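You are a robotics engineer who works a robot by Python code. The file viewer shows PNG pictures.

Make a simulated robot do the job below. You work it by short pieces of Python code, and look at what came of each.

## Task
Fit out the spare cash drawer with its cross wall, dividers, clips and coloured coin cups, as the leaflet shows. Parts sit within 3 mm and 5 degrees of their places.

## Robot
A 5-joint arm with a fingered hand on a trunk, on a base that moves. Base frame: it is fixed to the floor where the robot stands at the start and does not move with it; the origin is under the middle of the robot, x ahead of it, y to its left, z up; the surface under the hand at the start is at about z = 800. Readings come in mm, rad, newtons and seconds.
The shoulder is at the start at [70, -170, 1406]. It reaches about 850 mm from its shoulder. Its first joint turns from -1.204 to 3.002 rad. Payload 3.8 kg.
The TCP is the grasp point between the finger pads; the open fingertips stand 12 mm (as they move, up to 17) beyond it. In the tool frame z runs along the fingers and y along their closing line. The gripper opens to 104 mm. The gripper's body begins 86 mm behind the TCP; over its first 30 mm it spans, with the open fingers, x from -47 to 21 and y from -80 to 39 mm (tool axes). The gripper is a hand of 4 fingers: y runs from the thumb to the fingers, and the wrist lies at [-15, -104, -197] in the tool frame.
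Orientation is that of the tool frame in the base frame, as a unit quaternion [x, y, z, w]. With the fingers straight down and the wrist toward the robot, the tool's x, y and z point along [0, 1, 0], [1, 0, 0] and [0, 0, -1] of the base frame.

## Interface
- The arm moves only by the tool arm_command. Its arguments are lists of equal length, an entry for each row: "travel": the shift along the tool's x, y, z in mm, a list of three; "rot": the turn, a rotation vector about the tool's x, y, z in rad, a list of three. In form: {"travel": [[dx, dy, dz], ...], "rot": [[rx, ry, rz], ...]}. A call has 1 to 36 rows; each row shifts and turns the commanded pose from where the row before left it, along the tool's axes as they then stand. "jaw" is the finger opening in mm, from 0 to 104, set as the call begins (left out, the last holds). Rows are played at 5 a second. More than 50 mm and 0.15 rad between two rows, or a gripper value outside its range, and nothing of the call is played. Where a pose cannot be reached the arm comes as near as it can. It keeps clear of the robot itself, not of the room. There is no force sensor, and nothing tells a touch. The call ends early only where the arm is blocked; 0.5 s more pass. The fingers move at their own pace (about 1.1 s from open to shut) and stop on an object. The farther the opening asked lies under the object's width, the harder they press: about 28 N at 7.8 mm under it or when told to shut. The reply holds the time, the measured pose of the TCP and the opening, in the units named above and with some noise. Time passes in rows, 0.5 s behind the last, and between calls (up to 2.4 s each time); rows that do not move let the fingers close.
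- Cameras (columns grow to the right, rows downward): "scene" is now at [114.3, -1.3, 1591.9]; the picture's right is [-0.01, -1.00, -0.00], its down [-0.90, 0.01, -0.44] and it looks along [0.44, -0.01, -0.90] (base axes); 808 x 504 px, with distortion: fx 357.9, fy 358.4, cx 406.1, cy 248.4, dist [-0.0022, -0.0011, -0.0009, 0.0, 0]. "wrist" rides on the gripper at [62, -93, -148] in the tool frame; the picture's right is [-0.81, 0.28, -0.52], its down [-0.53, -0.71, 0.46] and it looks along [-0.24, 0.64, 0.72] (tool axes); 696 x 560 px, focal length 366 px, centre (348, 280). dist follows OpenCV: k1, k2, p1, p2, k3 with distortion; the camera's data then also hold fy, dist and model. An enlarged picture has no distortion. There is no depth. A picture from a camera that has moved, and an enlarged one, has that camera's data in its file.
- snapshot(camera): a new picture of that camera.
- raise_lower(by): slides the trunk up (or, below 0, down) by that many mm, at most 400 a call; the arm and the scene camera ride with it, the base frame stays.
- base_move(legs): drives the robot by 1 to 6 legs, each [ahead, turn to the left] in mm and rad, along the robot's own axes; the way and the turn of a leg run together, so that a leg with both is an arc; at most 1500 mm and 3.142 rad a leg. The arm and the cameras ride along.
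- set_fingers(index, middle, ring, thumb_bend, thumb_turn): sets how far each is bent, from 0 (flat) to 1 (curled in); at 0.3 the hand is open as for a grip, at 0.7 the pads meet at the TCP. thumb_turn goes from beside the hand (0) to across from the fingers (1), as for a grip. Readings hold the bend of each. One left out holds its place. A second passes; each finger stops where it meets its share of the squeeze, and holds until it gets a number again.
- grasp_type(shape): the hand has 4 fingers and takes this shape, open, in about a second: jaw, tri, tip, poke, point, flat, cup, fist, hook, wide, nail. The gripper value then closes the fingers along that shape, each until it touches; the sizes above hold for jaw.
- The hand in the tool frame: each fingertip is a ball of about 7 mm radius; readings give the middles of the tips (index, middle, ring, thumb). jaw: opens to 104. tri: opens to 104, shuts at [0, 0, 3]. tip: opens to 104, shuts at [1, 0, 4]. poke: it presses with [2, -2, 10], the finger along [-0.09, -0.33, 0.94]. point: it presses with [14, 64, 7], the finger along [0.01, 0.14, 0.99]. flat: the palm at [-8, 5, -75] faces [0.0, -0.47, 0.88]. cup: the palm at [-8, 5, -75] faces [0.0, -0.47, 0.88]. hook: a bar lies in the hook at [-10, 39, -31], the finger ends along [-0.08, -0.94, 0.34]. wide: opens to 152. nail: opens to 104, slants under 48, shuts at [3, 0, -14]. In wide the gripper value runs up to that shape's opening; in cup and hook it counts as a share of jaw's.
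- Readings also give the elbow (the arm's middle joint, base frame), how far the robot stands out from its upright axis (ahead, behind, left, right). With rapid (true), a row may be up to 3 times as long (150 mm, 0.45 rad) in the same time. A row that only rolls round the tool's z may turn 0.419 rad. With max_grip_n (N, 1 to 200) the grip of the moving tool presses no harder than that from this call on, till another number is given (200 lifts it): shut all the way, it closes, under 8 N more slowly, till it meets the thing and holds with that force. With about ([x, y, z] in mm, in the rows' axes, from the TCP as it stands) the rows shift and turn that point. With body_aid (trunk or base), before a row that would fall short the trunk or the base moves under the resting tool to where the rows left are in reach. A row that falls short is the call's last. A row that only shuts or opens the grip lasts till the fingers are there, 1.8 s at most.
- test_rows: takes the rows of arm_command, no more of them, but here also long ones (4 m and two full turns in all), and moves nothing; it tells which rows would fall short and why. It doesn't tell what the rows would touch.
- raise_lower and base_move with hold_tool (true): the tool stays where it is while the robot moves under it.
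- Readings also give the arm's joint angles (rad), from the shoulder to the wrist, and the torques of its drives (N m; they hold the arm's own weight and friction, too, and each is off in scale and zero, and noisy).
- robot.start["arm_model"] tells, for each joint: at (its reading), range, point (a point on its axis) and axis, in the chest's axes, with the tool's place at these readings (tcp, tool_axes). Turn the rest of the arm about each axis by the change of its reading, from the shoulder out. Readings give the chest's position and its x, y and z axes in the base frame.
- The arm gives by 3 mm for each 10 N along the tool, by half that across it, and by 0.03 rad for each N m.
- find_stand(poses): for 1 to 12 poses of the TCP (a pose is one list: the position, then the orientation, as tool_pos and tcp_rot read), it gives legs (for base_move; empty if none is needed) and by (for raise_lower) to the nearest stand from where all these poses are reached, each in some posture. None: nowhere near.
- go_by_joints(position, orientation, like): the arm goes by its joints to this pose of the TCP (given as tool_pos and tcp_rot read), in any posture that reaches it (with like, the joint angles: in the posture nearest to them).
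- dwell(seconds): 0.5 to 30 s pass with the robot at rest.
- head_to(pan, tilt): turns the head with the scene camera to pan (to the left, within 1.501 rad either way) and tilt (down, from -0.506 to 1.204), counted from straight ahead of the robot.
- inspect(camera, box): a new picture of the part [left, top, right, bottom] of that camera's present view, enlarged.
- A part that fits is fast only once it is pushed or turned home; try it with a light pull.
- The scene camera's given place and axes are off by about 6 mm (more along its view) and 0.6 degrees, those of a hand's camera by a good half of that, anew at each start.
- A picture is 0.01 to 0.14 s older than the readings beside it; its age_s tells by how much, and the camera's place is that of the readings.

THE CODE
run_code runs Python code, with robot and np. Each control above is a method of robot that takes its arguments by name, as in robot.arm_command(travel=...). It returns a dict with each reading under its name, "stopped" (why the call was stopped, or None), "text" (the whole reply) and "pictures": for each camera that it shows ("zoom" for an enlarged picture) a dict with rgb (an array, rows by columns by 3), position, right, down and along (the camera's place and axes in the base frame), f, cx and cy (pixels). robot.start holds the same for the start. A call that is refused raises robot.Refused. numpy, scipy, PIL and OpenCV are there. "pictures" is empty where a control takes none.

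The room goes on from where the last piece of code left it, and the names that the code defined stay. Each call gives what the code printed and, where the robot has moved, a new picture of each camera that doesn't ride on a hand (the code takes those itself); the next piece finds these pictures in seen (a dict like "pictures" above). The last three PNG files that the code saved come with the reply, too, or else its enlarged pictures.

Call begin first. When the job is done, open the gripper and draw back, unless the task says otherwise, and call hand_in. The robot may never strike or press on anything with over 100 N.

Request:
begin()

```text
The code runs in /workdir/runs/start0.
t: 0.0
tool_pos: [450.2, -422.8, 1027.8]
tcp_rot: [0.707, 0.707, -0.001, 0.0]
opening: 104.0
shape: jaw
bend: [0.3, 0.3, 0.3, 0.3, 0.97]
fingertips: [[4.8, 58.0, 2.5], [-11.3, 59.3, 4.3], [-28.2, 59.7, 0.6], [-0.3, -60.2, 2.9]]
joint angles: [-0.925, 1.967, 0.0, 1.848, 0.0, -0.278, 1.967]
joint torques: [12.29, 5.77, 0.2, -0.38, 0.21, -0.28, -0.07]
elbow: [191.5, -483.3, 1460.8]
trunk travel left (down, up): [-859.0, 81.0]
robot x, y, heading: [-1.6, -1.7, 0.0]
stands out: [527.0, 272.0, 309.0, 554.0]
chest position: [0.2, -0.0, 1406.5]
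chest axes: [[1.0, 0.0, 0.0], [0.0, 1.0, 0.0003], [0.0, -0.0003, 1.0]]
head pan, tilt: [-0.012, 1.121]
at 0 s; pictures: scene
```

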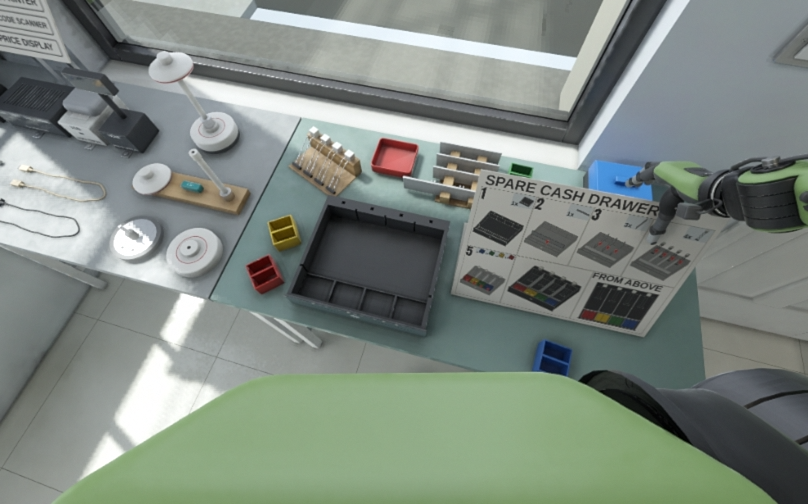

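```python
import json
from PIL import Image
print(robot.start.keys())
print(robot.start['arm_model'])
def sv(r,name,key=None):
    p=r['pictures']
    k=key or list(p.keys())[0]
    Image.fromarray(p[k]['rgb']).save(name)
    return p[k]
r=robot.inspect(camera='scene',box=[440,160,730,345]); p=sv(r,'a.png'); print({k:v for k,v in p.items() if k!='rgb'},p['rgb'].shape)
r=robot.inspect(camera='scene',box=[230,170,470,350]); sv(r,'b.png')
r=robot.inspect(camera='scene',box=[280,110,550,230]); sv(r,'c.png')
```

```text
dict_keys(['stopped', 'text', 't', 'tool_pos', 'tcp_rot', 'opening', 'shape', 'bend', 'fingertips', 'joint angles', 'joint torques', 'elbow', 'trunk travel left (down, up)', 'robot x, y, heading', 'stands out', 'chest position', 'chest axes', 'head pan, tilt', 'pictures', 'arm_model'])
{'at': [-0.92502, 1.96664, 0.0, 1.8483, -0.00017, -0.27751, 1.96664], 'range': [[-1.15192, 2.96706], [-0.40143, 2.56563], [0.0, 0.0], [0.03491, 2.51327], [0.0, 0.0], [-2.00713, 2.00713], [-3.00197, 3.00197]], 'point': [[70.0, -100.0, 0.1], [70.0, -169.2, 0.1], [101.3, -263.2, 23.8], [192.4, -482.4, 55.3], [250.9, -485.8, -20.0], [346.2, -437.1, -180.3], [379.3, -437.1, -224.2]], 'axis': [[0.0, -1.0, 0.0003], [-0.6019, 0.0002, 0.7986], [0.0, 0.0, 0.0], [0.7368, 0.3858, 0.5552], [0.0, 0.0, 0.0], [0.7368, 0.3858, 0.5552], [0.6019, -0.0002, -0.7986]], 'slides': [False, False, False, False, False, False, False], 'tcp': [450.7, -422.2, -377.5], 'tool_axes': [[-0.0001, 1.0, -0.0003], [1.0, 0.0001, 0.0], [0.0, -0.0003, -1.0]]}
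{'position': array([ 1.1430e+02, -1.3000e+00,  1.5919e+03]), 'right': array([-1.270e-02, -9.999e-01, -3.000e-04]), 'down': array([-0.9   ,  0.0116, -0.4358]), 'along': array([ 0.4358, -0.0053, -0.9   ]), 'f': 978.8, 'cx': -86.8, 'cy': 241.1, 'age_s': 0.027} (507, 808, 3)
at 0 s; pictures: a.png, b.png, c.png
```

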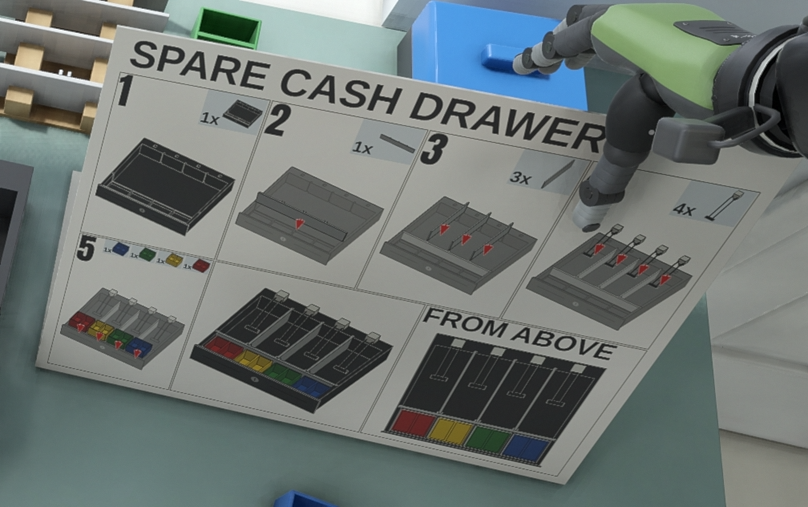

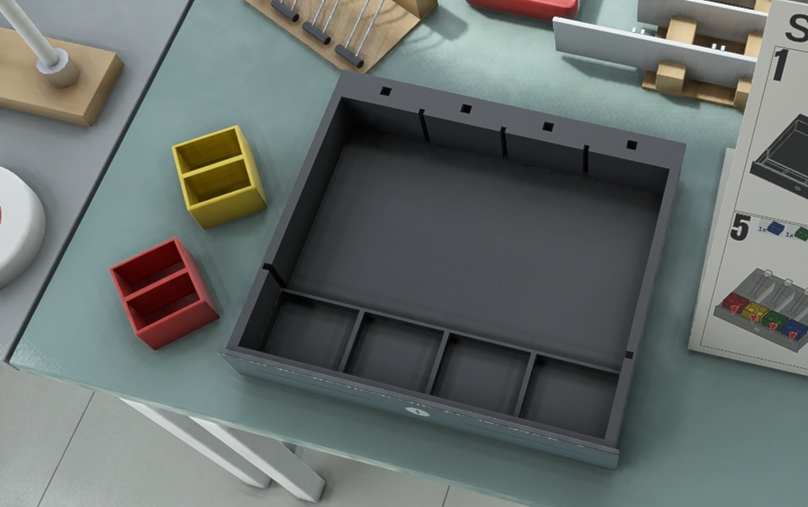

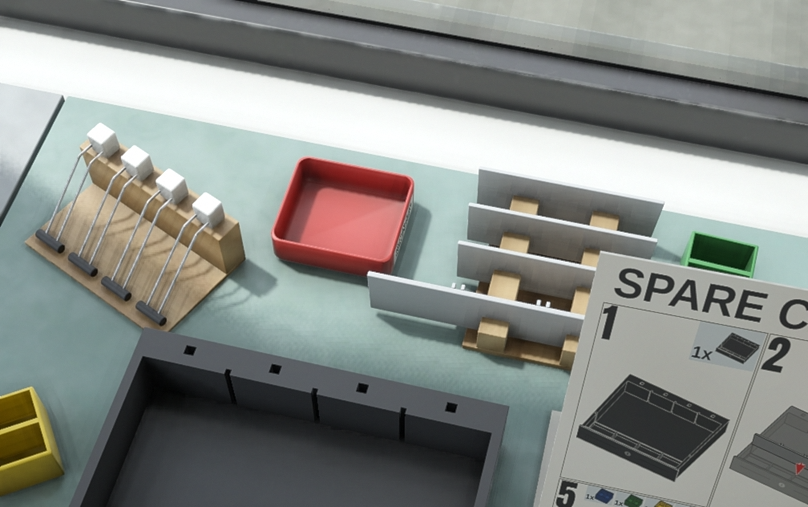

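```python
r=robot.inspect(camera='scene',box=[465,180,600,265]); sv(r,'a.png')
r=robot.inspect(camera='scene',box=[570,200,715,290]); sv(r,'b.png')
r=robot.inspect(camera='scene',box=[452,240,590,320]); sv(r,'c.png')
```

```text
at 0 s; pictures: a.png, b.png, c.png
```

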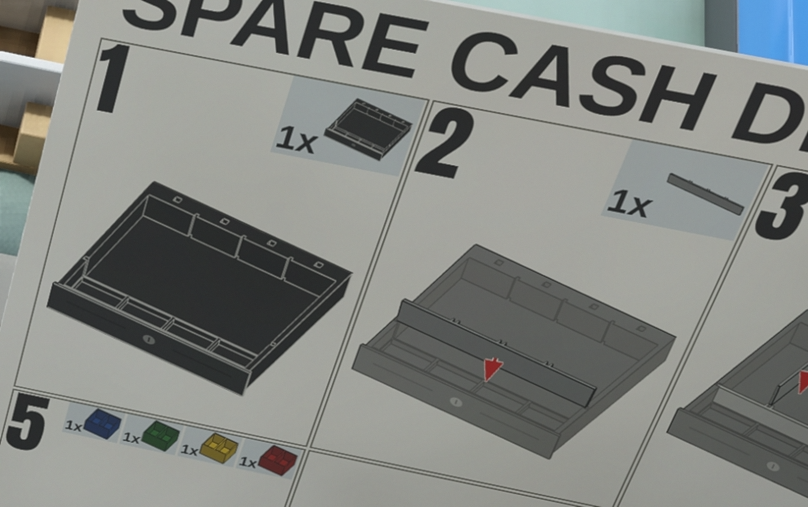

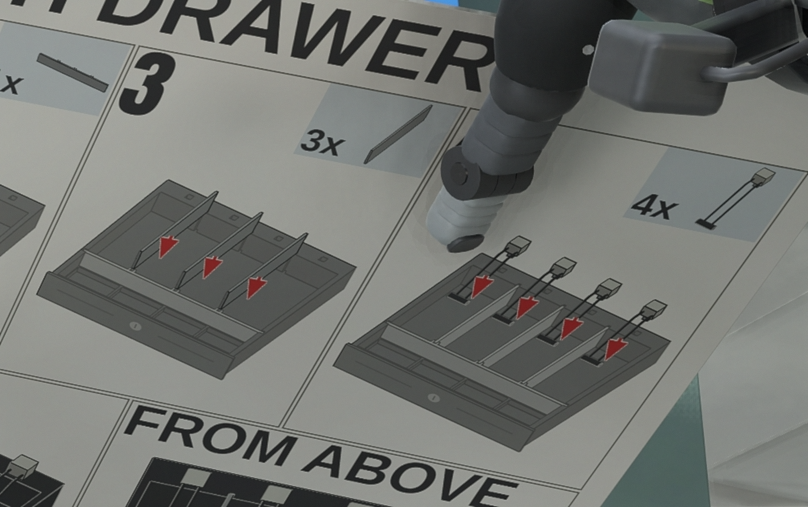

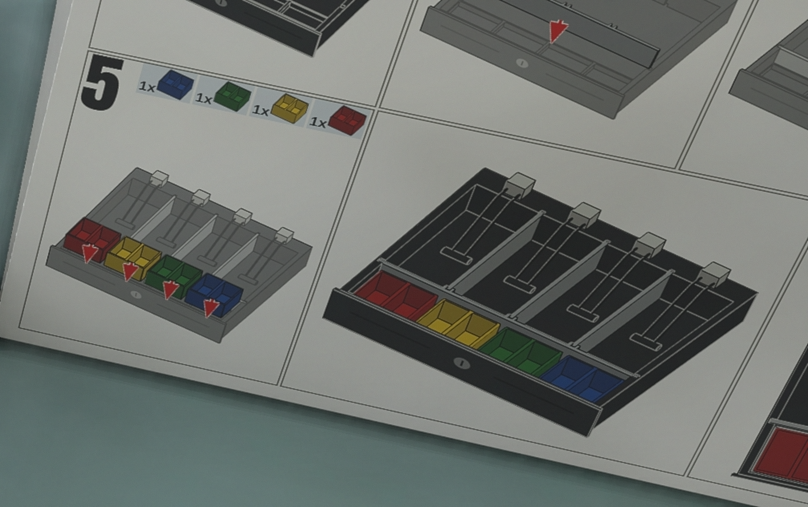

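```python
r=robot.inspect(camera='scene',box=[560,265,680,340]); sv(r,'a.png')
r=robot.inspect(camera='scene',box=[270,120,390,200]); sv(r,'b.png')
r=robot.inspect(camera='scene',box=[395,130,535,215]); sv(r,'c.png')
```

```text
at 0 s; pictures: a.png, b.png, c.png
```

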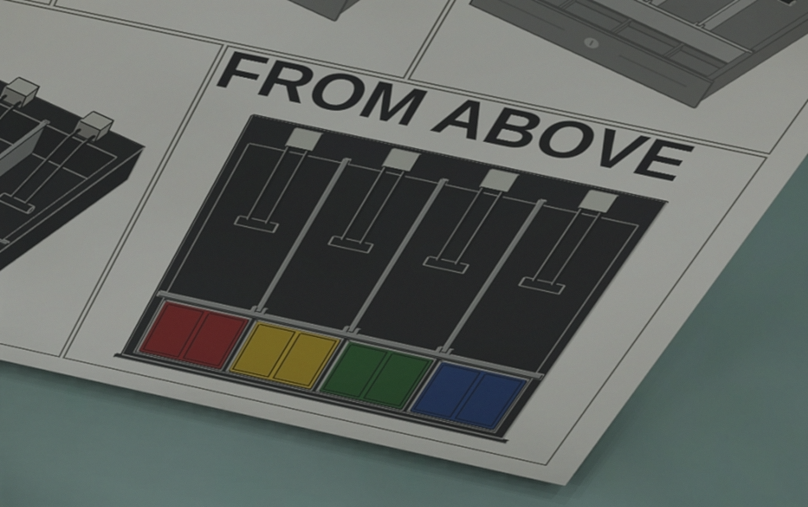

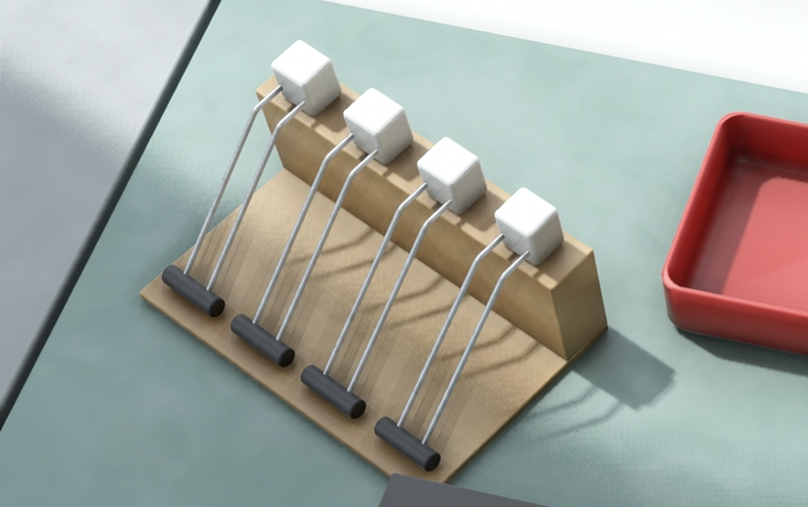

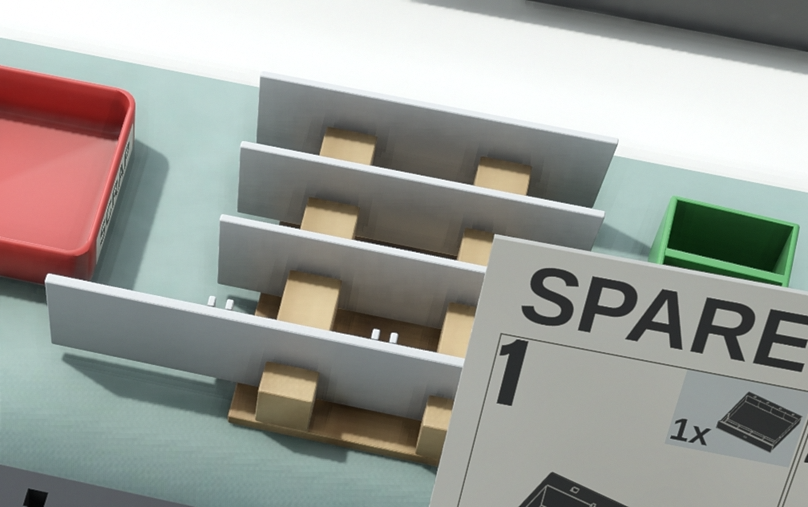

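```python
import time,cv2
from scipy.spatial.transform import Rotation as Rot
from scipy.optimize import least_squares
np.set_printoptions(precision=3,suppress=True,linewidth=160)
def ray(p,u,v):
    fy=p.get('fy',p['f'])
    x=(u-p['cx'])/p['f']; y=(v-p['cy'])/fy
    if 'dist' in p and p['dist'] is not None:
        K=np.array([[p['f'],0,p['cx']],[0,fy,p['cy']],[0,0,1.]])
        x,y=cv2.undistortPoints(np.array([[[u,v]]],float),K,np.array(p['dist'],float))[0,0]
    d=np.array(p['along'])+x*np.array(p['right'])+y*np.array(p['down'])
    return np.array(p['position'],float),d/np.linalg.norm(d)
def onz(p,u,v,z):
    o,d=ray(p,u,v); return o+d*(z-o[2])/d[2]
def proj(p,X):
    X=np.atleast_2d(X)-np.array(p['position'])
    c=np.stack([X@p['right'],X@p['down'],X@p['along']],1)
    fy=p.get('fy',p['f'])
    if 'dist' in p and p['dist'] is not None:
        K=np.array([[p['f'],0,p['cx']],[0,fy,p['cy']],[0,0,1.]])
        return cv2.projectPoints(c.astype(float),np.zeros(3),np.zeros(3),K,np.array(p['dist'],float))[0][:,0]
    return np.stack([p['cx']+p['f']*c[:,0]/c[:,2],p['cy']+fy*c[:,1]/c[:,2]],1)
s0=robot.start['pictures']['scene']
print({k:v for k,v in s0.items() if k!='rgb'})
for n,(u,v,z) in dict(dFL=(288,294,850),dFR=(427,329,850),dBR=(449,222,850),dBL=(330,196,850),red=(262,270,835),yel=(282,229,835),blue=(553,356,835),green=(521,172,835),wallL=(403,177,860),div3L=(440,143,860),div3R=(502,154,860),clip1=(314,131,870),clip4=(349,153,870),leafBL=(452,293,800),leafBR=(644,336,800),tblFL=(210,299,800),tblBL=(301,118,800),tblR=(700,300,800)).items():
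    print(n,onz(s0,u,v,z))
print(robot.start['text'])
```

```text
{'position': array([ 114.3,   -1.3, 1591.9]), 'right': array([-0.013, -1.   , -0.   ]), 'down': array([-0.9  ,  0.012, -0.436]), 'along': array([ 0.436, -0.005, -0.9  ]), 'f': 357.9, 'cx': 406.1, 'cy': 248.4, 'fy': 358.4, 'dist': array([-0.002, -0.001, -0.001,  0.   ,  0.   ]), 'model': 'radial', 'age_s': 0.027}
dFL [366.917 252.074 850.   ]
dFR [287.126 -46.724 850.   ]
dBR [ 542.159 -109.     850.   ]
dBL [620.002 181.093 850.   ]
red [430.155 324.097 835.   ]
yel [536.501 293.09  835.   ]
blue [ 231.627 -304.221  835.   ]
green [ 698.857 -309.559  835.   ]
wallL [667.917  -0.356 860.   ]
div3L [777.149 -99.327 860.   ]
div3R [ 738.039 -258.735  860.   ]
clip1 [813.725 235.278 870.   ]
clip4 [737.893 137.827 870.   ]
leafBL [ 381.598 -110.944  800.   ]
leafBR [ 276.715 -526.803  800.   ]
tblFL [373.973 447.373 800.   ]
tblBL [933.234 302.101 800.   ]
tblR [ 356.701 -680.774  800.   ]
t: 0.0
tool_pos: [450.2, -422.8, 1027.8]
tcp_rot: [0.707, 0.707, -0.001, 0.0]
opening: 104.0
shape: jaw
bend: [0.3, 0.3, 0.3, 0.3, 0.97]
fingertips: [[4.8, 58.0, 2.5], [-11.3, 59.3, 4.3], [-28.2, 59.7, 0.6], [-0.3, -60.2, 2.9]]
joint angles: [-0.925, 1.967, 0.0, 1.848, 0.0, -0.278, 1.967]
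joint torques: [12.29, 5.77, 0.2, -0.38, 0.21, -0.28, -0.07]
elbow: [191.5, -483.3, 1460.8]
trunk travel left (down, up): [-859.0, 81.0]
robot x, y, heading: [-1.6, -1.7, 0.0]
stands out: [527.0, 272.0, 309.0, 554.0]
chest position: [0.2, -0.0, 1406.5]
chest axes: [[1.0, 0.0, 0.0], [0.0, 1.0, 0.0003], [0.0, -0.0003, 1.0]]
head pan, tilt: [-0.012, 1.121]
at 0 s; pictures: none, as the robot has not moved
```

```python
AM=robot.start['arm_model']
q0=np.array(AM['at']); PT=np.array(AM['point']); AX=np.array(AM['axis']); 
T0=np.array(AM['tcp']); R0=np.array(AM['tool_axes']).T
RNG=np.array(AM['range'])
J=[0,1,3,5,6]
def fk(q,full=False):
    R=np.eye(3); t=np.zeros(3); pts={}
    for j in J:
        pts[j]=R@PT[j]+t
        a=AX[j]/np.linalg.norm(AX[j])
        Rj=Rot.from_rotvec(a*(q[j]-q0[j])).as_matrix()
        tj=PT[j]-Rj@PT[j]
        t=R@tj+t; R=R@Rj
    if full: return R@T0+t,R@R0,pts
    return R@T0+t,R@R0
print(fk(np.array(robot.start['joint angles'])))
for tr,ro in [([0,50,0],[0,0,0]),([0,150,0],[0,0,0]),([0,-100,0],[0,0,0]),([100,0,0],[0,0,0]),([300,0,0],[0,0,0]),([0,0,-60],[0,0,0]),([0,0,100],[0,0,0]),([0,0,0],[0,0,0.3]),([0,0,0],[0,0,-0.3]),([0,0,0],[0,0,-1.3])]:
    r=robot.test_rows(travel=[tr],rot=[ro]); print(tr,ro,r['text'] if isinstance(r,dict) else r)
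print(r)
```

```text
(array([ 450.886, -422.398, -377.403]), array([[ 0.   ,  1.   ,  0.   ],
       [ 1.   , -0.   , -0.001],
       [-0.001,  0.   , -1.   ]]))
[0, 50, 0] [0, 0, 0] would fall short: row 1 (row 1: the arm can't take that pose from this posture; short by 48.0 mm and 0.0 rad; no clear posture reaches the last pose from here; it does with the tool turned by [-0.262, 0.0, 0.0] rad about the base axes; with body_aid the robot looks for a place from which the rows are in reach)
fingertips at the last pose, as now bent (base frame): [[559.0, -416.0, 1025.0], [560.0, -433.0, 1024.0], [560.0, -450.0, 1028.0], [441.0, -422.0, 1026.0]]
[0, 150, 0] [0, 0, 0] would fall short: row 1 (row 1: the arm can't take that pose from this posture; short by 148.0 mm and 0.0 rad; the last pose is in reach with the trunk moved by -550.0 mm; with body_aid the robot looks for a place from which the rows are in reach)
fingertips at the last pose, as now bent (base frame): [[659.0, -416.0, 1025.0], [660.0, -433.0, 1024.0], [660.0, -450.0, 1028.0], [541.0, -422.0, 1026.0]]
[0, -100, 0] [0, 0, 0] would fall short: row 1 (row 1: the arm can't take that pose from this posture; short by 98.0 mm and 0.0 rad; no clear posture reaches the last pose from here; it does with the base -100.0 mm ahead and 0.0 to the left; with body_aid the robot looks for a place from which the rows are in reach)
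fingertips at the last pose, as now bent (base frame): [[409.0, -416.0, 1025.0], [410.0, -433.0, 1024.0], [410.0, -450.0, 1028.0], [291.0, -422.0, 1026.0]]
[100, 0, 0] [0, 0, 0] would fall short: row 1 (row 1: the arm can't take that pose from this posture; short by 88.0 mm and 0.0 rad; no clear posture reaches the last pose from here; with body_aid the robot looks for a place from which the rows are in reach)
fingertips at the last pose, as now bent (base frame): [[509.0, -316.0, 1025.0], [510.0, -333.0, 1024.0], [510.0, -350.0, 1028.0], [391.0, -322.0, 1026.0]]
[300, 0, 0] [0, 0, 0] would fall short: row 1 (row 1: the arm can't take that pose from this posture; short by 288.0 mm and 0.0 rad; no clear posture reaches the last pose from here; with body_aid the robot looks for a place from which the rows are in reach)
fingertips at the last pose, as now bent (base frame): [[509.0, -116.0, 1025.0], [510.0, -133.0, 1024.0], [510.0, -150.0, 1028.0], [391.0, -122.0, 1026.0]]
[0, 0, -60] [0, 0, 0] would fall short: row 1 (row 1: the arm can't take that pose from this posture; short by 60.0 mm and 0.0 rad; no clear posture reaches the last pose from here; with body_aid the robot looks for a place from which the rows are in reach)
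fingertips at the last pose, as now bent (base frame): [[509.0, -416.0, 1085.0], [510.0, -433.0, 1084.0], [510.0, -450.0, 1088.0], [391.0, -422.0, 1086.0]]
[0, 0, 100] [0, 0, 0] would fall short: row 1 (row 1: the arm can't take that pose from this posture; short by 99.0 mm and 0.0 rad; the last pose is in reach with the trunk moved by -100.0 mm; with body_aid the robot looks for a place from which the rows are in reach)
fingertips at the last pose, as now bent (base frame): [[509.0, -416.0, 925.0], [510.0, -433.0, 924.0], [510.0, -450.0, 928.0], [391.0, -422.0, 926.0]]
[0, 0, 0] [0, 0, 0.3] would fall short: row 1 (row 1: the arm can't take that pose from this posture; short by 2.0 mm and 0.209 rad; no clear posture reaches the last pose from here; with body_aid the robot looks for a place from which the rows are in reach)
fingertips at the last pose, as now bent (base frame): [[508.0, -434.0, 1025.0], [504.0, -450.0, 1024.0], [499.0, -467.0, 1028.0], [393.0, -405.0, 1026.0]]
[0, 0, 0] [0, 0, -0.3] would fall short: row 1 (row 1: the arm can't take that pose from this posture; short by 2.0 mm and 0.209 rad; no clear posture reaches the last pose from here; with body_aid the robot looks for a place from which the rows are in reach)
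fingertips at the last pose, as now bent (base frame): [[504.0, -400.0, 1025.0], [510.0, -416.0, 1024.0], [515.0, -432.0, 1028.0], [393.0, -440.0, 1026.0]]
[0, 0, 0] [0, 0, -1.3] would fall short: row 1 (row 1: the arm can't take that pose from this posture; short by 3.0 mm and 1.134 rad; no clear posture reaches the last pose from here; with body_aid the robot looks for a place from which the rows are in reach)
fingertips at the last pose, as now bent (base frame): [[460.0, -365.0, 1025.0], [477.0, -369.0, 1024.0], [493.0, -373.0, 1028.0], [435.0, -480.0, 1026.0]]
{'stopped': None, 'text': "would fall short: row 1 (row 1: the arm can't take that pose from this posture; short by 3.0 mm and 1.134 rad; no clear posture reaches the last pose from here; with body_aid the robot looks for a place from which the rows are in reach)\nfingertips at the last pose, as now bent (base frame): [[460.0, -365.0, 1025.0], [477.0, -369.0, 1024.0], [493.0, -373.0, 1028.0], [435.0, -480.0, 1026.0]]", 'would fall short': "row 1 (row 1: the arm can't take that pose from this posture; short by 3.0 mm and 1.134 rad; no clear posture reaches the last pose from here; with body_aid the robot looks for a place from which the rows are in reach)", 'fingertips at the last pose, as now bent (base frame)': [[460.0, -365.0, 1025.0], [477.0, -369.0, 1024.0], [493.0, -373.0, 1028.0], [435.0, -480.0, 1026.0]], 'pictures': {}}
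at 0 s; pictures: scene
```

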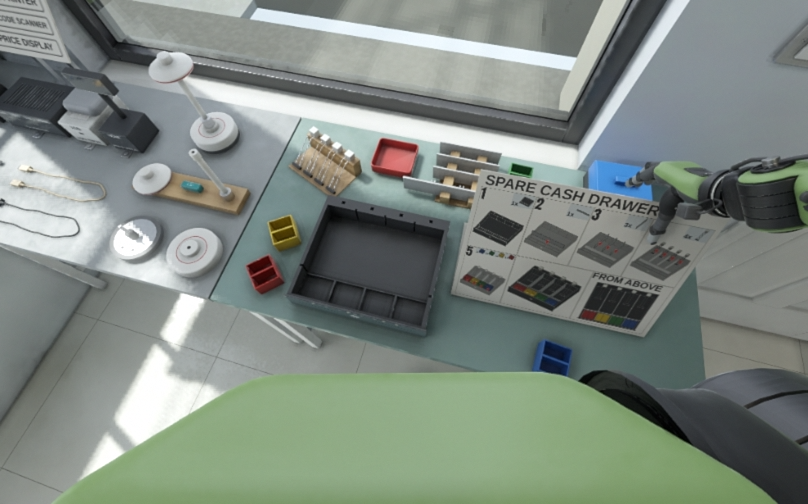

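```python
p,R,pts=fk(np.zeros(7),True); print(p,R,pts)
def Rz(a): return Rot.from_rotvec([0,0,a]).as_matrix()
def Ry(a): return Rot.from_rotvec([0,a,0]).as_matrix()
def Rx(a): return Rot.from_rotvec([a,0,0]).as_matrix()
RD=np.array([[0,1,0],[1,0,0],[0,0,-1.]])
S=PT[1].copy()
WT=R0.T@(PT[5]-T0); A7T=R0.T@AX[6]; A7T/=np.linalg.norm(A7T)
print(WT,A7T)
E0=pts[3]-S; F0=pts[5]-pts[3]; print(E0,F0)
LF=np.linalg.norm(F0)
NT0=R.T@np.array([0,-1,0.])
def wrap(a): return (a+np.pi)%(2*np.pi)-np.pi
def ikres(p,R):
    # returns list of (residual,q) for 4 branches
    W=p+R@WT-S; a7=R@A7T
    n=np.cross(W,a7); n/=np.linalg.norm(n)
    out=[]
    for s in (1,-1):
        nn=s*n
        for s2 in (1,-1):
            q2=s2*np.arccos(np.clip(-nn[1],-1,1))
            # n = Ry(-q1) Rx(-q2) (0,-1,0)
            m=Rx(-q2)@np.array([0,-1,0.])
            q1=np.arctan2(-nn[0]*np.sign(m[2]),nn[2]*np.sign(m[2]))
            Ra=Ry(-q1)@Rx(-q2)
            E=Ra@E0
            f=Ra.T@(W-E)
            res=np.linalg.norm(f)-LF
            q4=wrap(np.arctan2(f[0],-f[2])-np.arctan2(F0[0],-F0[2]))
            Rb=Ra@Ry(-q4)
            a=Rb.T@a7; a0=RZ0@A7T
            q6=wrap(np.arctan2(a[0],-a[2])-np.arctan2(a0[0],-a0[2]))
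            Rc=Rb@Ry(-q6)
            rv=Rot.from_matrix(Rc.T@R@RZ0.T).as_rotvec()
            q7=rv@a0
            out.append((res,np.array([q1,q2,0,q4,0,q6,q7])))
    return out
RZ0=R.copy()
for r_,q in ikres(T0,R0): print(r_,q)
```

```text
[  34.886 -154.571 -843.188] [[-0.     0.799 -0.602]
 [ 1.    -0.    -0.   ]
 [-0.    -0.602 -0.799]] {0: array([  70. , -100. ,    0.1]), 1: array([  70.017, -169.2  ,    0.108]), 3: array([  99.697, -169.319, -339.365]), 5: array([  70.107, -169.413, -622.805]), 6: array([  70.118, -169.448, -677.785])}
[ -14.949 -104.501 -197.196] [-0.     0.602  0.799]
[  29.697   -0.119 -339.465] [ -29.59    -0.095 -283.44 ]
-0.12010907507675483 [-0.925  1.967  0.     1.848  0.    -0.278  1.967]
430.7662305364513 [ 2.217 -1.967  0.    -2.543  0.     0.971  1.967]
58.53810619211333 [ 2.217  1.175  0.    -1.61   0.     0.04  -1.175]
404.536571047306 [-0.925 -1.175  0.     2.827  0.    -1.256 -1.175]
at 0 s; pictures: none, as the robot has not moved
```

```python
from scipy.optimize import brentq
def okq(q,m=0.03): return all(RNG[j,0]+m<=q[j]<=RNG[j,1]-m for j in J)
def zsol(x,y,R,zs=np.arange(-850,-100,12.)):
    out=[]
    prev=None
    for z in zs:
        cur=ikres(np.array([x,y,z]),R)
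        if prev is not None:
            for b in range(4):
                if cur[b][0]*prev[b][0]<0 and np.abs(cur[b][1]-prev[b][1]).max()<0.6:
                    t=prev[b][0]/(prev[b][0]-cur[b][0])
                    q=prev[b][1]*(1-t)+cur[b][1]*t
                    if okq(q): out.append((z-12+12*t,q))
        prev=cur
    return out
t0=time.time()
for psi in (90,60,45,30,-30,-45):
    R=Rz(np.radians(psi))@RD
    print('psi',psi, '   x:',list(range(250,751,100)))
    for y in range(200,-601,-100):
        row=[]
        for x in range(250,751,100):
            s=zsol(x,y+0.1,R)
            row.append('/'.join('%d'%z for z,q in s) or '-')
        print('%5d'%y,' '.join('%10s'%c for c in row))
print(time.time()-t0)
```

```text
psi 90    x: [250, 350, 450, 550, 650, 750]
  200          -          -          -          -          -          -
  100          -          -          -          -          -          -
    0          -          -          -          -          -          -
 -100          -          -          -          -          -          -
 -200       -376       -274          -          -          -          -
 -300          -       -381       -215          -          -          -
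 -400          -          -       -274          -          -          -
 -500          -          -       -212          -          -          -
 -600          -          -          -          -          -          -
psi 60    x: [250, 350, 450, 550, 650, 750]
  200          -          -          -          -          -          -
  100          -          -          -          -          -          -
    0          -          -          -          -          -          -
 -100          -          -          -          -          -          -
 -200          -       -305          -          -          -          -
 -300          -       -394       -283          -          -          -
 -400          -       -420       -317          -          -          -
 -500          -       -400       -281          -          -          -
 -600          -       -313          -          -          -          -
psi 45    x: [250, 350, 450, 550, 650, 750]
  200          -          -          -          -          -          -
  100          -          -          -          -          -          -
    0          -          -          -          -          -          -
 -100          -          -          -          -          -          -
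 -200          -       -304       -142          -          -          -
 -300       -458       -398       -304          -          -          -
 -400       -489       -431       -339       -125          -          -
 -500       -478       -418       -317          -          -          -
 -600       -422       -349       -172          -          -          -
psi 30    x: [250, 350, 450, 550, 650, 750]
  200          -          -          -          -          -          -
  100          -          -          -          -          -          -
    0          -          -       -478       -403          -          -
 -100          -          -          -          -          -          -
 -200          -          -          -          -          -          -
 -300       -461       -397       -316       -166          -          -
 -400       -500       -439       -356       -217          -          -
 -500       -496       -436       -346       -171          -          -
 -600       -449       -383       -264          -          -          -
psi -30    x: [250, 350, 450, 550, 650, 750]
  200          -          -          -          -          -          -
  100          -          -          -          -          -          -
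    0          -          -          -          -          -          -
 -100          -          -          -          -          -          -
 -200          -          -          -          -          -          -
 -300          -       -450       -448       -367          -          -
 -400          -  -667/-416          -          -       -546          -
 -500       -565       -449          -          -          -          -
 -600       -524       -448          -          -          -          -
psi -45    x: [250, 350, 450, 550, 650, 750]
  200          -          -          -          -          -          -
  100          -          -          -          -          -          -
    0          -          -          -          -          -          -
 -100          -          -          -          -          -          -
 -200          -          -          -          -          -          -
 -300          -          -          -          -          -          -
 -400          -       -523       -518       -444          -          -
 -500          -       -698          -       -601  -448/-109          -
 -600       -512          -          -          -       -145          -
52.171093702316284
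at 0 s; pictures: none, as the robot has not moved
```

```python
BL=onz(s0,452,293,800); BR=onz(s0,644,336,800); e=(BR-BL)/np.linalg.norm(BR-BL)
o,d=ray(s0,481,169); t=((BL-o)@e)/(d@e); print('leaf TL',o+t*d, e)
PICS={}
def zoomset(tag,boxes,cam='scene'):
    out=[]
    for i,b in enumerate(boxes):
        p=robot.inspect(camera=cam,box=b)['pictures']['zoom']; PICS[f'{tag}{i}']=p; out.append(p)
    return out
def save(p,name): Image.fromarray(p['rgb']).save(name)
for i in range(4):
    r=robot.snapshot(camera='scene'); p=r['pictures']['scene']; print(p['position'],np.round(p['along'],5).tolist(),r.get('tool_pos'),r.get('chest position'),r.get('robot x, y, heading'))
print(r['text'])
zoomset('v0_',[[275,185,395,265],[345,195,465,275],[270,250,390,330],[345,265,465,345],[270,120,390,200],[395,130,535,215],[230,205,330,300],[510,325,600,385]])
r=robot.snapshot(camera='wrist'); w=r['pictures']['wrist']; save(w,'a.png'); print({k:v for k,v in w.items() if k!='rgb'})
r=robot.raise_lower(by=75); print(r['text'])
```

```text
leaf TL [ 578.078 -160.498 1002.609] [-0.245 -0.97   0.   ]
[ 114.3   -1.3 1591.9] [0.4358, -0.0053, -0.9] None None None
[ 114.3   -1.3 1591.9] [0.4358, -0.0053, -0.9] None None None
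[ 114.3   -1.3 1591.9] [0.4358, -0.0053, -0.9] None None None
[ 114.3   -1.3 1591.9] [0.4358, -0.0053, -0.9] None None None
taken
{'position': array([ 358. , -361.3, 1176.1]), 'right': array([ 0.275, -0.81 ,  0.518]), 'down': array([-0.713, -0.533, -0.455]), 'along': array([ 0.645, -0.244, -0.724]), 'f': 366.1, 'cx': 348.0, 'cy': 280.0, 'age_s': 0.037}
t: 1.4
tool_pos: [450.7, -422.4, 1102.1]
tcp_rot: [0.707, 0.707, 0.0, -0.001]
opening: 104.0
shape: jaw
bend: [0.3, 0.3, 0.3, 0.3, 0.97]
fingertips: [[4.8, 58.0, 2.5], [-11.3, 59.3, 4.3], [-28.2, 59.7, 0.6], [-0.3, -60.2, 2.9]]
joint angles: [-0.925, 1.965, 0.0, 1.848, 0.0, -0.278, 1.965]
joint torques: [12.8, 6.21, -0.2, -0.33, 0.21, -0.21, 0.07]
elbow: [194.0, -483.2, 1536.8]
trunk travel left (down, up): [-934.0, 6.0]
robot x, y, heading: [-1.6, -1.7, 0.0]
stands out: [527.0, 272.0, 309.0, 555.0]
chest position: [-0.1, -0.5, 1479.5]
chest axes: [[1.0, 0.0, 0.0], [0.0, 1.0, 0.0004], [0.0, -0.0004, 1.0]]
head pan, tilt: [-0.012, 1.121]
at 1 s; pictures: scene, a.png
```

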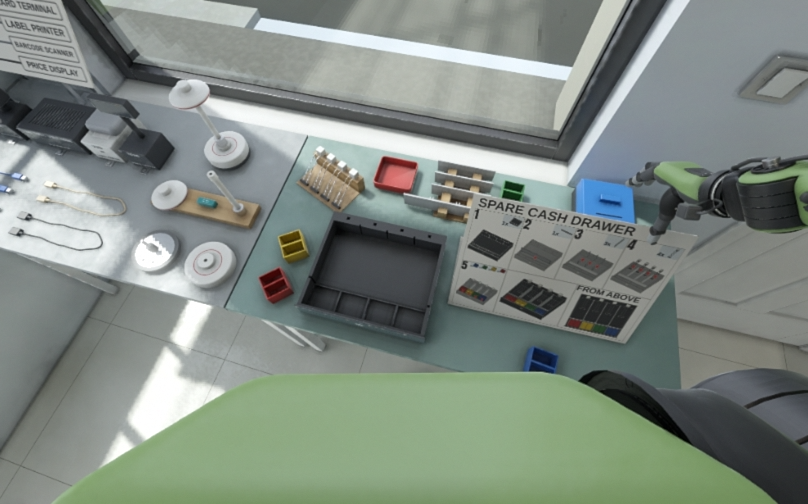

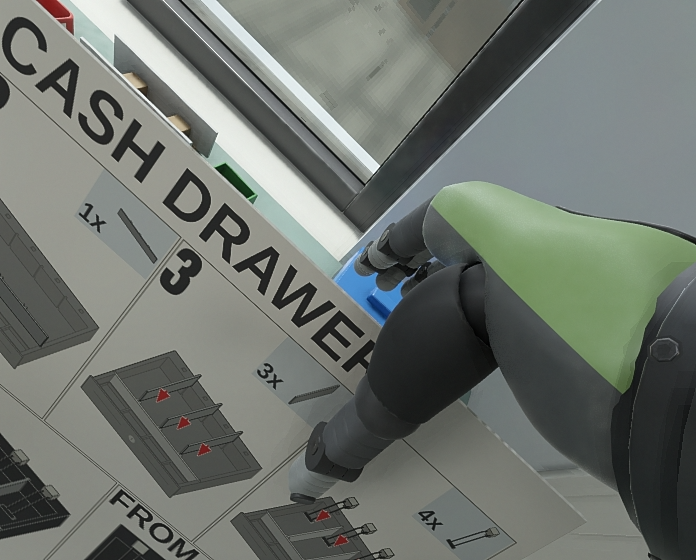

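```python
zoomset('v1_',[[285,200,405,280],[345,205,465,285],[280,260,400,340],[345,270,465,350],[280,135,400,215],[395,145,535,230],[240,220,340,315]])
r=robot.head_to(pan=-1.45,tilt=0.9); p=robot.snapshot(camera='scene')['pictures']['scene']; save(p,'a.png'); PICS['lookR']=p
r=robot.head_to(pan=1.45,tilt=1.0); p=robot.snapshot(camera='scene')['pictures']['scene']; save(p,'b.png'); PICS['lookL']=p
r=robot.head_to(pan=-0.3,tilt=0.5); p=robot.snapshot(camera='scene')['pictures']['scene']; PICS['lookF']=p
print(r['text'])
```

```text
t: 8.5
tool_pos: [451.2, -422.3, 1102.6]
tcp_rot: [0.707, 0.707, 0.001, 0.0]
opening: 104.0
shape: jaw
bend: [0.3, 0.3, 0.3, 0.3, 0.97]
fingertips: [[4.8, 58.0, 2.5], [-11.3, 59.3, 4.3], [-28.2, 59.7, 0.6], [-0.3, -60.2, 2.9]]
joint angles: [-0.923, 1.965, 0.0, 1.848, 0.0, -0.276, 1.965]
joint torques: [12.01, 6.05, 0.05, -0.17, 0.23, -0.32, 0.0]
elbow: [194.0, -483.2, 1536.8]
trunk travel left (down, up): [-934.0, 6.0]
robot x, y, heading: [-1.6, -1.7, 0.0]
stands out: [527.0, 272.0, 309.0, 555.0]
chest position: [-0.1, -0.4, 1479.5]
chest axes: [[1.0, 0.0, 0.0], [0.0, 1.0, 0.0003], [0.0, -0.0003, 1.0]]
head pan, tilt: [-0.298, 0.499]
at 8 s; pictures: scene, a.png, b.png
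```

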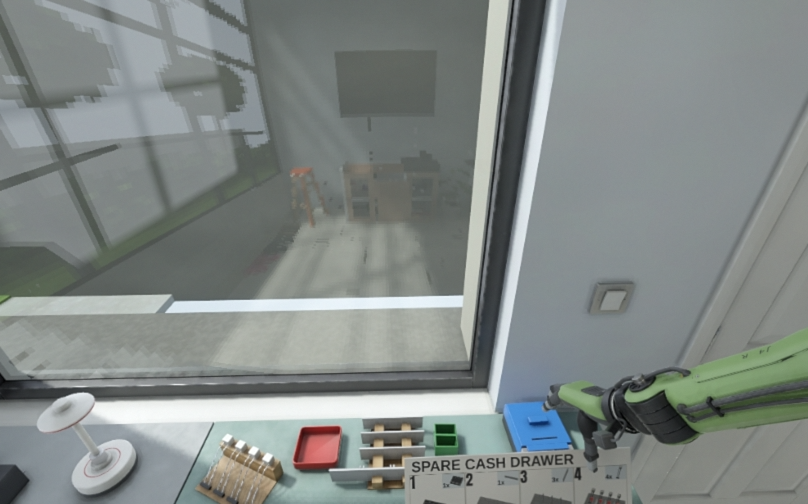

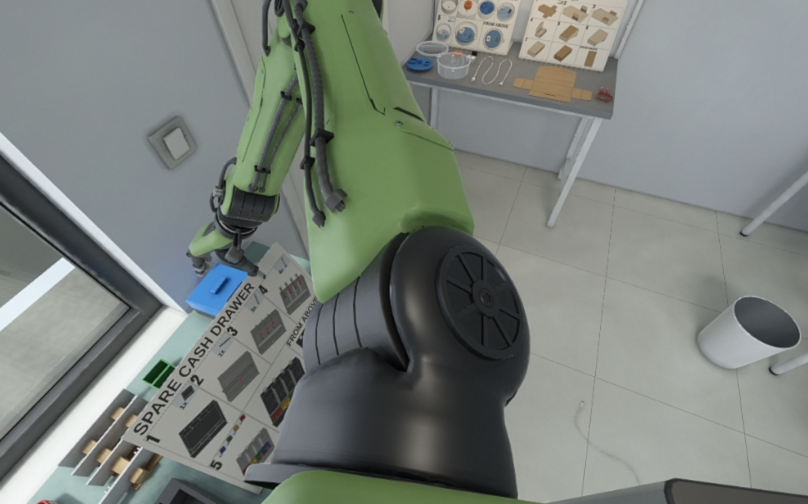

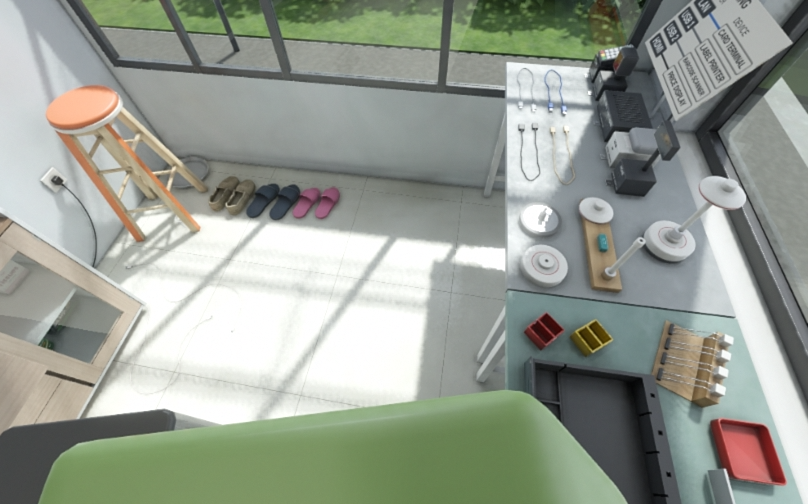

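```python
L=PICS['lookL']; Rr=PICS['lookR']
for n,(p,u,v,z) in dict(cab=(L,145,310,0),cab2=(L,80,420,0),cabtop=(L,10,222,700),stool=(L,197,232,0),leg=(L,482,380,0),leg2=(L,480,357,0),bin=(Rr,725,360,0),leg3=(Rr,550,225,0),leg4=(s0,318,346,0)).items(): print(n,onz(p,u,v,z))
robot.head_to(pan=1.5,tilt=0.55); p=robot.snapshot(camera='scene')['pictures']['scene']; save(p,'a.png')
robot.head_to(pan=-1.5,tilt=0.5); p=robot.snapshot(camera='scene')['pictures']['scene']; save(p,'b.png')
r=robot.head_to(pan=0,tilt=1.1)
```

```text
cab [-1155.451   933.809     0.   ]
cab2 [-1297.348   444.497     0.   ]
cabtop [-1193.747   962.063   700.   ]
stool [-987.509 1395.622   -0.   ]
leg [443.226 399.856   0.   ]
leg2 [458.143 501.881   0.   ]
bin [-1390.207  -903.409     0.   ]
leg3 [ -663.358 -1698.239     0.   ]
leg4 [416.712 380.279   0.   ]
at 16 s; pictures: scene, a.png, b.png
```

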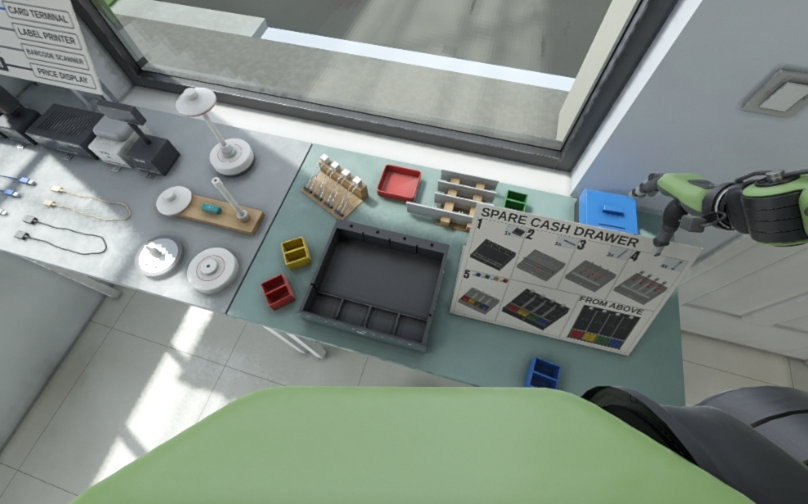

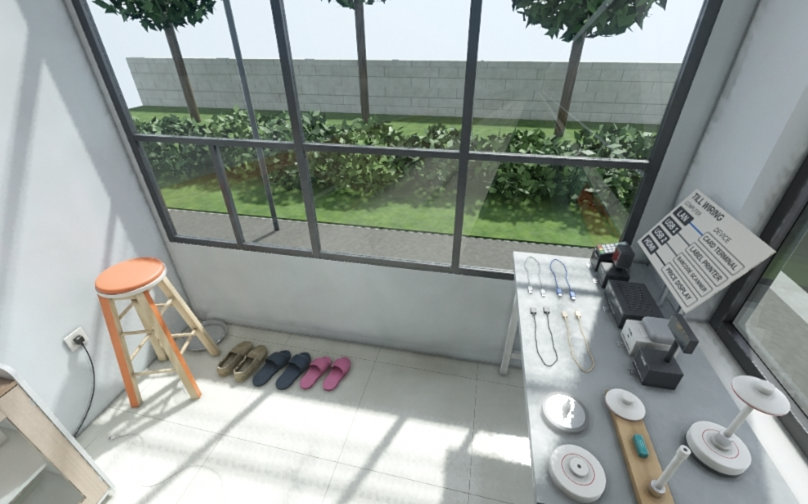

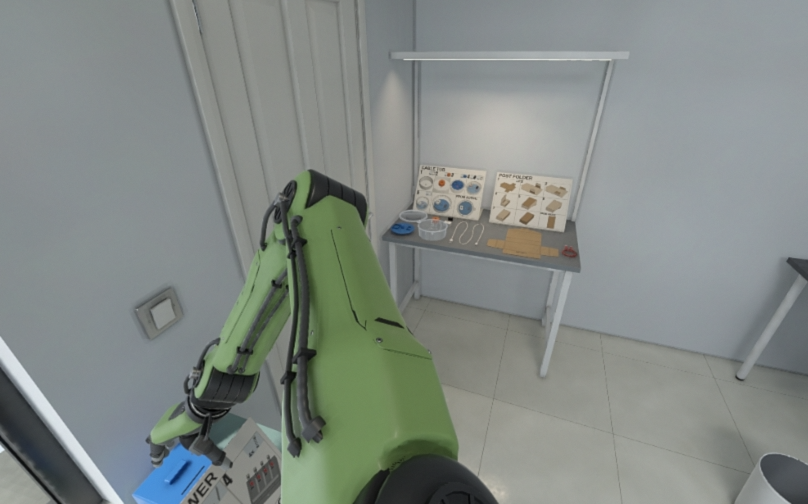

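```python
ST={}
LOG=[]
def upd(r):
    if 'tool_pos' in r:
        ST.clear(); ST.update({k:v for k,v in r.items() if k not in('pictures',)})
        LOG.append(dict(ST))
    if r.get('stopped'): print('STOPPED:',r['stopped'])
    return r
upd(r)
def st():
    R=Rot.from_quat(ST['tcp_rot']).as_matrix()
    e=Rot.from_matrix(R@RD.T).as_euler('ZYX',degrees=True)
    print('tcp',ST['tool_pos'],'ypr',e,'open',ST['opening'],'q',ST['joint angles'],'base',ST['robot x, y, heading'],'chest',ST['chest position'],np.degrees(np.arctan2(ST['chest axes'][0][1],ST['chest axes'][0][0])).round(2))
def snap(tag,cam='scene',box=None,fn=None):
    if box is None: p=robot.snapshot(camera=cam)['pictures'][cam]
    else: p=robot.inspect(camera=cam,box=[float(b) for b in box])['pictures']['zoom']
    p['cam']=cam; p['st']=dict(ST); PICS[tag]=p
    if fn: save(p,fn)
    return p
snap('c0')
r=upd(robot.base_move(legs=[[-300,0]])); print(r['text'])
snap('c1')
r=upd(robot.head_to(pan=0,tilt=0.9)); st()
snap('c2')
```

```text
t: 18.2
tool_pos: [152.4, -421.0, 1104.1]
tcp_rot: [0.707, 0.707, 0.0, 0.001]
opening: 104.0
shape: jaw
bend: [0.3, 0.3, 0.3, 0.3, 0.97]
fingertips: [[4.8, 58.0, 2.5], [-11.3, 59.3, 4.3], [-28.2, 59.7, 0.6], [-0.3, -60.2, 2.9]]
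joint angles: [-0.923, 1.965, 0.0, 1.848, 0.0, -0.276, 1.965]
joint torques: [12.18, 5.44, 0.19, -0.24, 0.16, -0.37, -0.05]
elbow: [-105.3, -483.2, 1536.0]
trunk travel left (down, up): [-933.0, 7.0]
robot x, y, heading: [-300.2, 2.6, 0.003]
stands out: [526.0, 272.0, 309.0, 555.0]
chest position: [-299.4, -0.6, 1480.6]
chest axes: [[1.0, 0.0017, 0.0011], [-0.0017, 1.0, 0.0002], [-0.0011, -0.0002, 1.0]]
head pan, tilt: [0.0, 1.1]
tcp [152.9, -422.0, 1103.6] ypr [-0.    -0.081  0.081] open 104.0 q [-0.923, 1.965, 0.0, 1.848, 0.0, -0.276, 1.965] base [-300.2, 2.6, 0.003] chest [-297.0, -0.4, 1482.4] 0.1
at 19 s; pictures: scene
```

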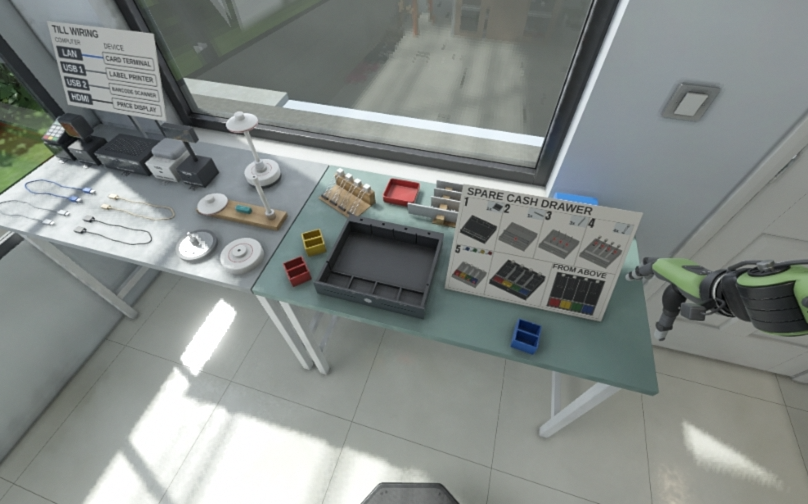

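```python
def chest():
    return np.array(ST['chest position'],float),np.array(ST['chest axes'],float).T
def tcp():
    return np.array(ST['tool_pos'],float),Rot.from_quat(ST['tcp_rot']).as_matrix()
def q7(x): 
    q=np.zeros(7); q[J]=x; return q
def ik5(p,R,seed,w=(1,1,1),wr=(300,300,300),Rf=np.eye(3)):
    # chest-frame least squares IK; weights in frame Rf
    def f(x):
        pp,RR=fk(q7(x))
        return np.r_[np.array(w)*(Rf.T@(pp-p)),np.array(wr)*(Rf.T@Rot.from_matrix(RR@R.T).as_rotvec())]
    s=least_squares(f,np.clip(np.array(seed)[J],RNG[J,0]+1e-3,RNG[J,1]-1e-3),bounds=(RNG[J,0],RNG[J,1]))
    q=q7(s.x); pp,RR=fk(q)
    return q,pp-p,np.degrees(Rot.from_matrix(RR@R.T).as_rotvec())
for x,z in [(420,-380),(420,-550),(500,-550),(600,-550),(700,-400),(776,-380),(350,-450),(300,-500)]:
    q,dp,dr=ik5(np.array([x,-154.5,z]),RD,[0,0,0,1.5,0,-0.8,0]); print(x,z,q,dp,dr,fk(q,True)[2][3])
c2=PICS['c2']
print('base front',onz(c2,410,483,300),onz(c2,410,483,200))
print('table edge',onz(c2,252,293,800),onz(c2,658,393,800),onz(c2,329,166,800))
q,dp,dr=ik5(np.array([450,-154.5,-380]),RD,[0,0,0,1.5,0,-0.8,0])
C,CR=chest(); p,R=fk(q)
r=upd(robot.go_by_joints(position=(C+CR@p).tolist(),orientation=Rot.from_matrix(CR@R).as_quat().tolist(),like=q.tolist())); print(r['text']); st()
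```

```text
420 -380 [-0.063  0.     0.     2.325  0.    -1.616  0.   ] [-0.     0.075 -0.   ] [-0.018 -0.    -0.011] [  78.172 -169.374 -340.563]
420 -550 [-0.202  0.     0.     1.827  0.    -0.979  0.   ] [-0.     0.039 -0.   ] [-0.014 -0.    -0.009] [  30.882 -169.348 -338.409]
500 -550 [ 0.033  0.     0.     1.591  0.    -0.978  0.   ] [-0.    0.04 -0.  ] [-0.014 -0.    -0.009] [ 110.893 -169.336 -338.199]
600 -550 [ 0.349  0.     0.     1.171  0.    -0.874  0.   ] [ 0.     0.038 -0.   ] [-0.014 -0.    -0.01 ] [ 213.94  -169.318 -308.77 ]
700 -400 [ 0.706  0.     0.     1.096  0.    -1.156  0.   ] [ 0.     0.046 -0.   ] [-0.017 -0.    -0.012] [ 312.824 -169.311 -238.979]
776 -380 [ 1.187  0.     0.     0.191  0.    -0.729  0.   ] [-2.197  0.009  0.671] [-0.011 -0.23  -0.024] [ 395.939 -169.278  -99.36 ]
350 -450 [-0.385  0.     0.     2.318  0.    -1.288  0.   ] [-0.     0.054 -0.   ] [-0.016 -0.    -0.01 ] [ -30.011 -169.388 -325.656]
300 -500 [-0.574  0.     0.     2.243  0.    -1.023  0.001] [-0.     0.035 -0.   ] [-0.014 -0.    -0.009] [ -89.476 -169.396 -301.044]
base front [-45.29  -12.494 300.   ] [-36.341 -13.362 200.   ]
table edge [366.233 442.543 800.   ] [  91.111 -600.916  800.   ] [933.202 298.878 800.   ]
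t: 23.8
tool_pos: [154.5, -153.9, 1102.3]
tcp_rot: [0.708, 0.706, 0.0, -0.002]
opening: 104.0
shape: jaw
bend: [0.3, 0.3, 0.3, 0.3, 0.97]
fingertips: [[4.8, 58.0, 2.5], [-11.3, 59.3, 4.3], [-28.2, 59.7, 0.6], [-0.3, -60.2, 2.9]]
joint angles: [0.031, 0.0, 0.0, 2.231, 0.0, -1.62, 0.003]
joint torques: [9.27, -0.43, 0.02, 5.26, 0.18, 0.81, 0.0]
elbow: [-186.5, -170.0, 1139.4]
trunk travel left (down, up): [-933.0, 7.0]
robot x, y, heading: [-300.2, 2.6, 0.003]
stands out: [528.0, 272.0, 309.0, 309.0]
chest position: [-296.5, -0.1, 1482.4]
chest axes: [[1.0, 0.0018, -0.0002], [-0.0018, 1.0, 0.0], [0.0002, 0.0, 1.0]]
head pan, tilt: [0.0, 0.901]
tcp [154.5, -153.9, 1102.3] ypr [-0.162  0.162  0.162] open 104.0 q [0.031, 0.0, 0.0, 2.231, 0.0, -1.62, 0.003] base [-300.2, 2.6, 0.003] chest [-296.5, -0.1, 1482.4] 0.1
at 24 s; pictures: scene
```

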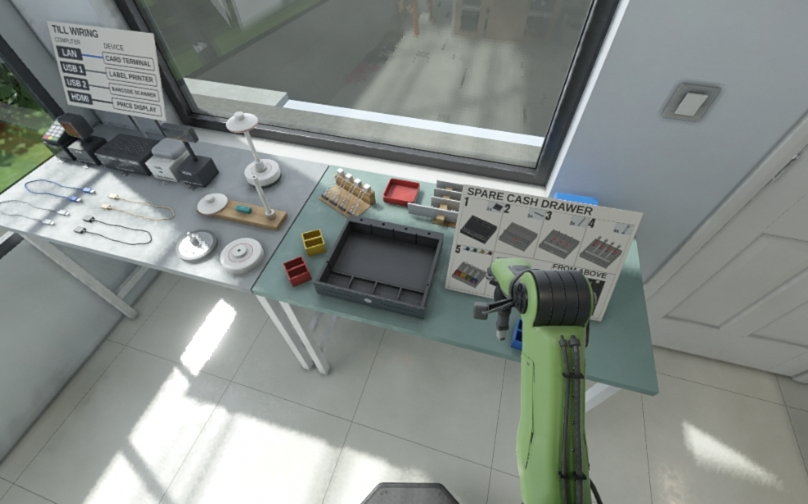

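```python
for i in range(6):
    r=upd(robot.dwell(seconds=0.5)); w=snap('tmp','wrist'); s=snap('tmp2')
    print(ST['tool_pos'],ST['tcp_rot'],ST['chest position'],'|',w['position'],w['along'].tolist(),w['right'].tolist(),'|',s['position'],s['along'].tolist(), ST['chest axes'][0])
save(w,'a.png')
```

```text
[154.3, -153.7, 1102.1] [0.708, 0.706, 0.0, -0.002] [-296.7, -0.1, 1482.4] | [  61.4  -91.9 1251.5] [0.6412, -0.2429, -0.728] [0.276, -0.8121, 0.5141] | [-168.7   -0.2 1682.3] [0.621, 0.0016, -0.7838] [1.0, 0.0018, -0.0001]
[154.1, -153.7, 1102.0] [0.708, 0.706, 0.0, -0.002] [-296.7, -0.2, 1482.4] | [  61.3  -91.9 1251.4] [0.641, -0.2429, -0.7281] [0.2761, -0.8122, 0.5139] | [-168.7   -0.2 1682.3] [0.6211, 0.0016, -0.7837] [1.0, 0.0018, 0.0]
[154.1, -153.8, 1102.0] [0.708, 0.706, 0.0, -0.002] [-296.7, -0.2, 1482.4] | [  61.3  -92.  1251.4] [0.641, -0.2429, -0.7281] [0.276, -0.8122, 0.514] | [-168.7   -0.2 1682.3] [0.6211, 0.0016, -0.7837] [1.0, 0.0018, 0.0]
[154.2, -153.8, 1102.0] [0.708, 0.706, 0.0, -0.002] [-296.7, -0.2, 1482.4] | [  61.3  -92.  1251.4] [0.6411, -0.243, -0.728] [0.276, -0.8121, 0.5141] | [-168.7   -0.3 1682.3] [0.6211, 0.0016, -0.7837] [1.0, 0.0018, 0.0]
[154.2, -153.8, 1102.0] [0.708, 0.706, 0.0, -0.002] [-296.7, -0.2, 1482.4] | [  61.3  -92.  1251.4] [0.6411, -0.243, -0.728] [0.276, -0.8121, 0.5141] | [-168.7   -0.3 1682.3] [0.6211, 0.0016, -0.7837] [1.0, 0.0018, 0.0]
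[154.2, -153.8, 1102.0] [0.708, 0.706, 0.0, -0.002] [-296.7, -0.2, 1482.4] | [  61.3  -92.  1251.4] [0.6411, -0.243, -0.728] [0.276, -0.8121, 0.5141] | [-168.7   -0.3 1682.3] [0.6211, 0.0016, -0.7837] [1.0, 0.0018, 0.0]
at 27 s; pictures: scene, a.png
```

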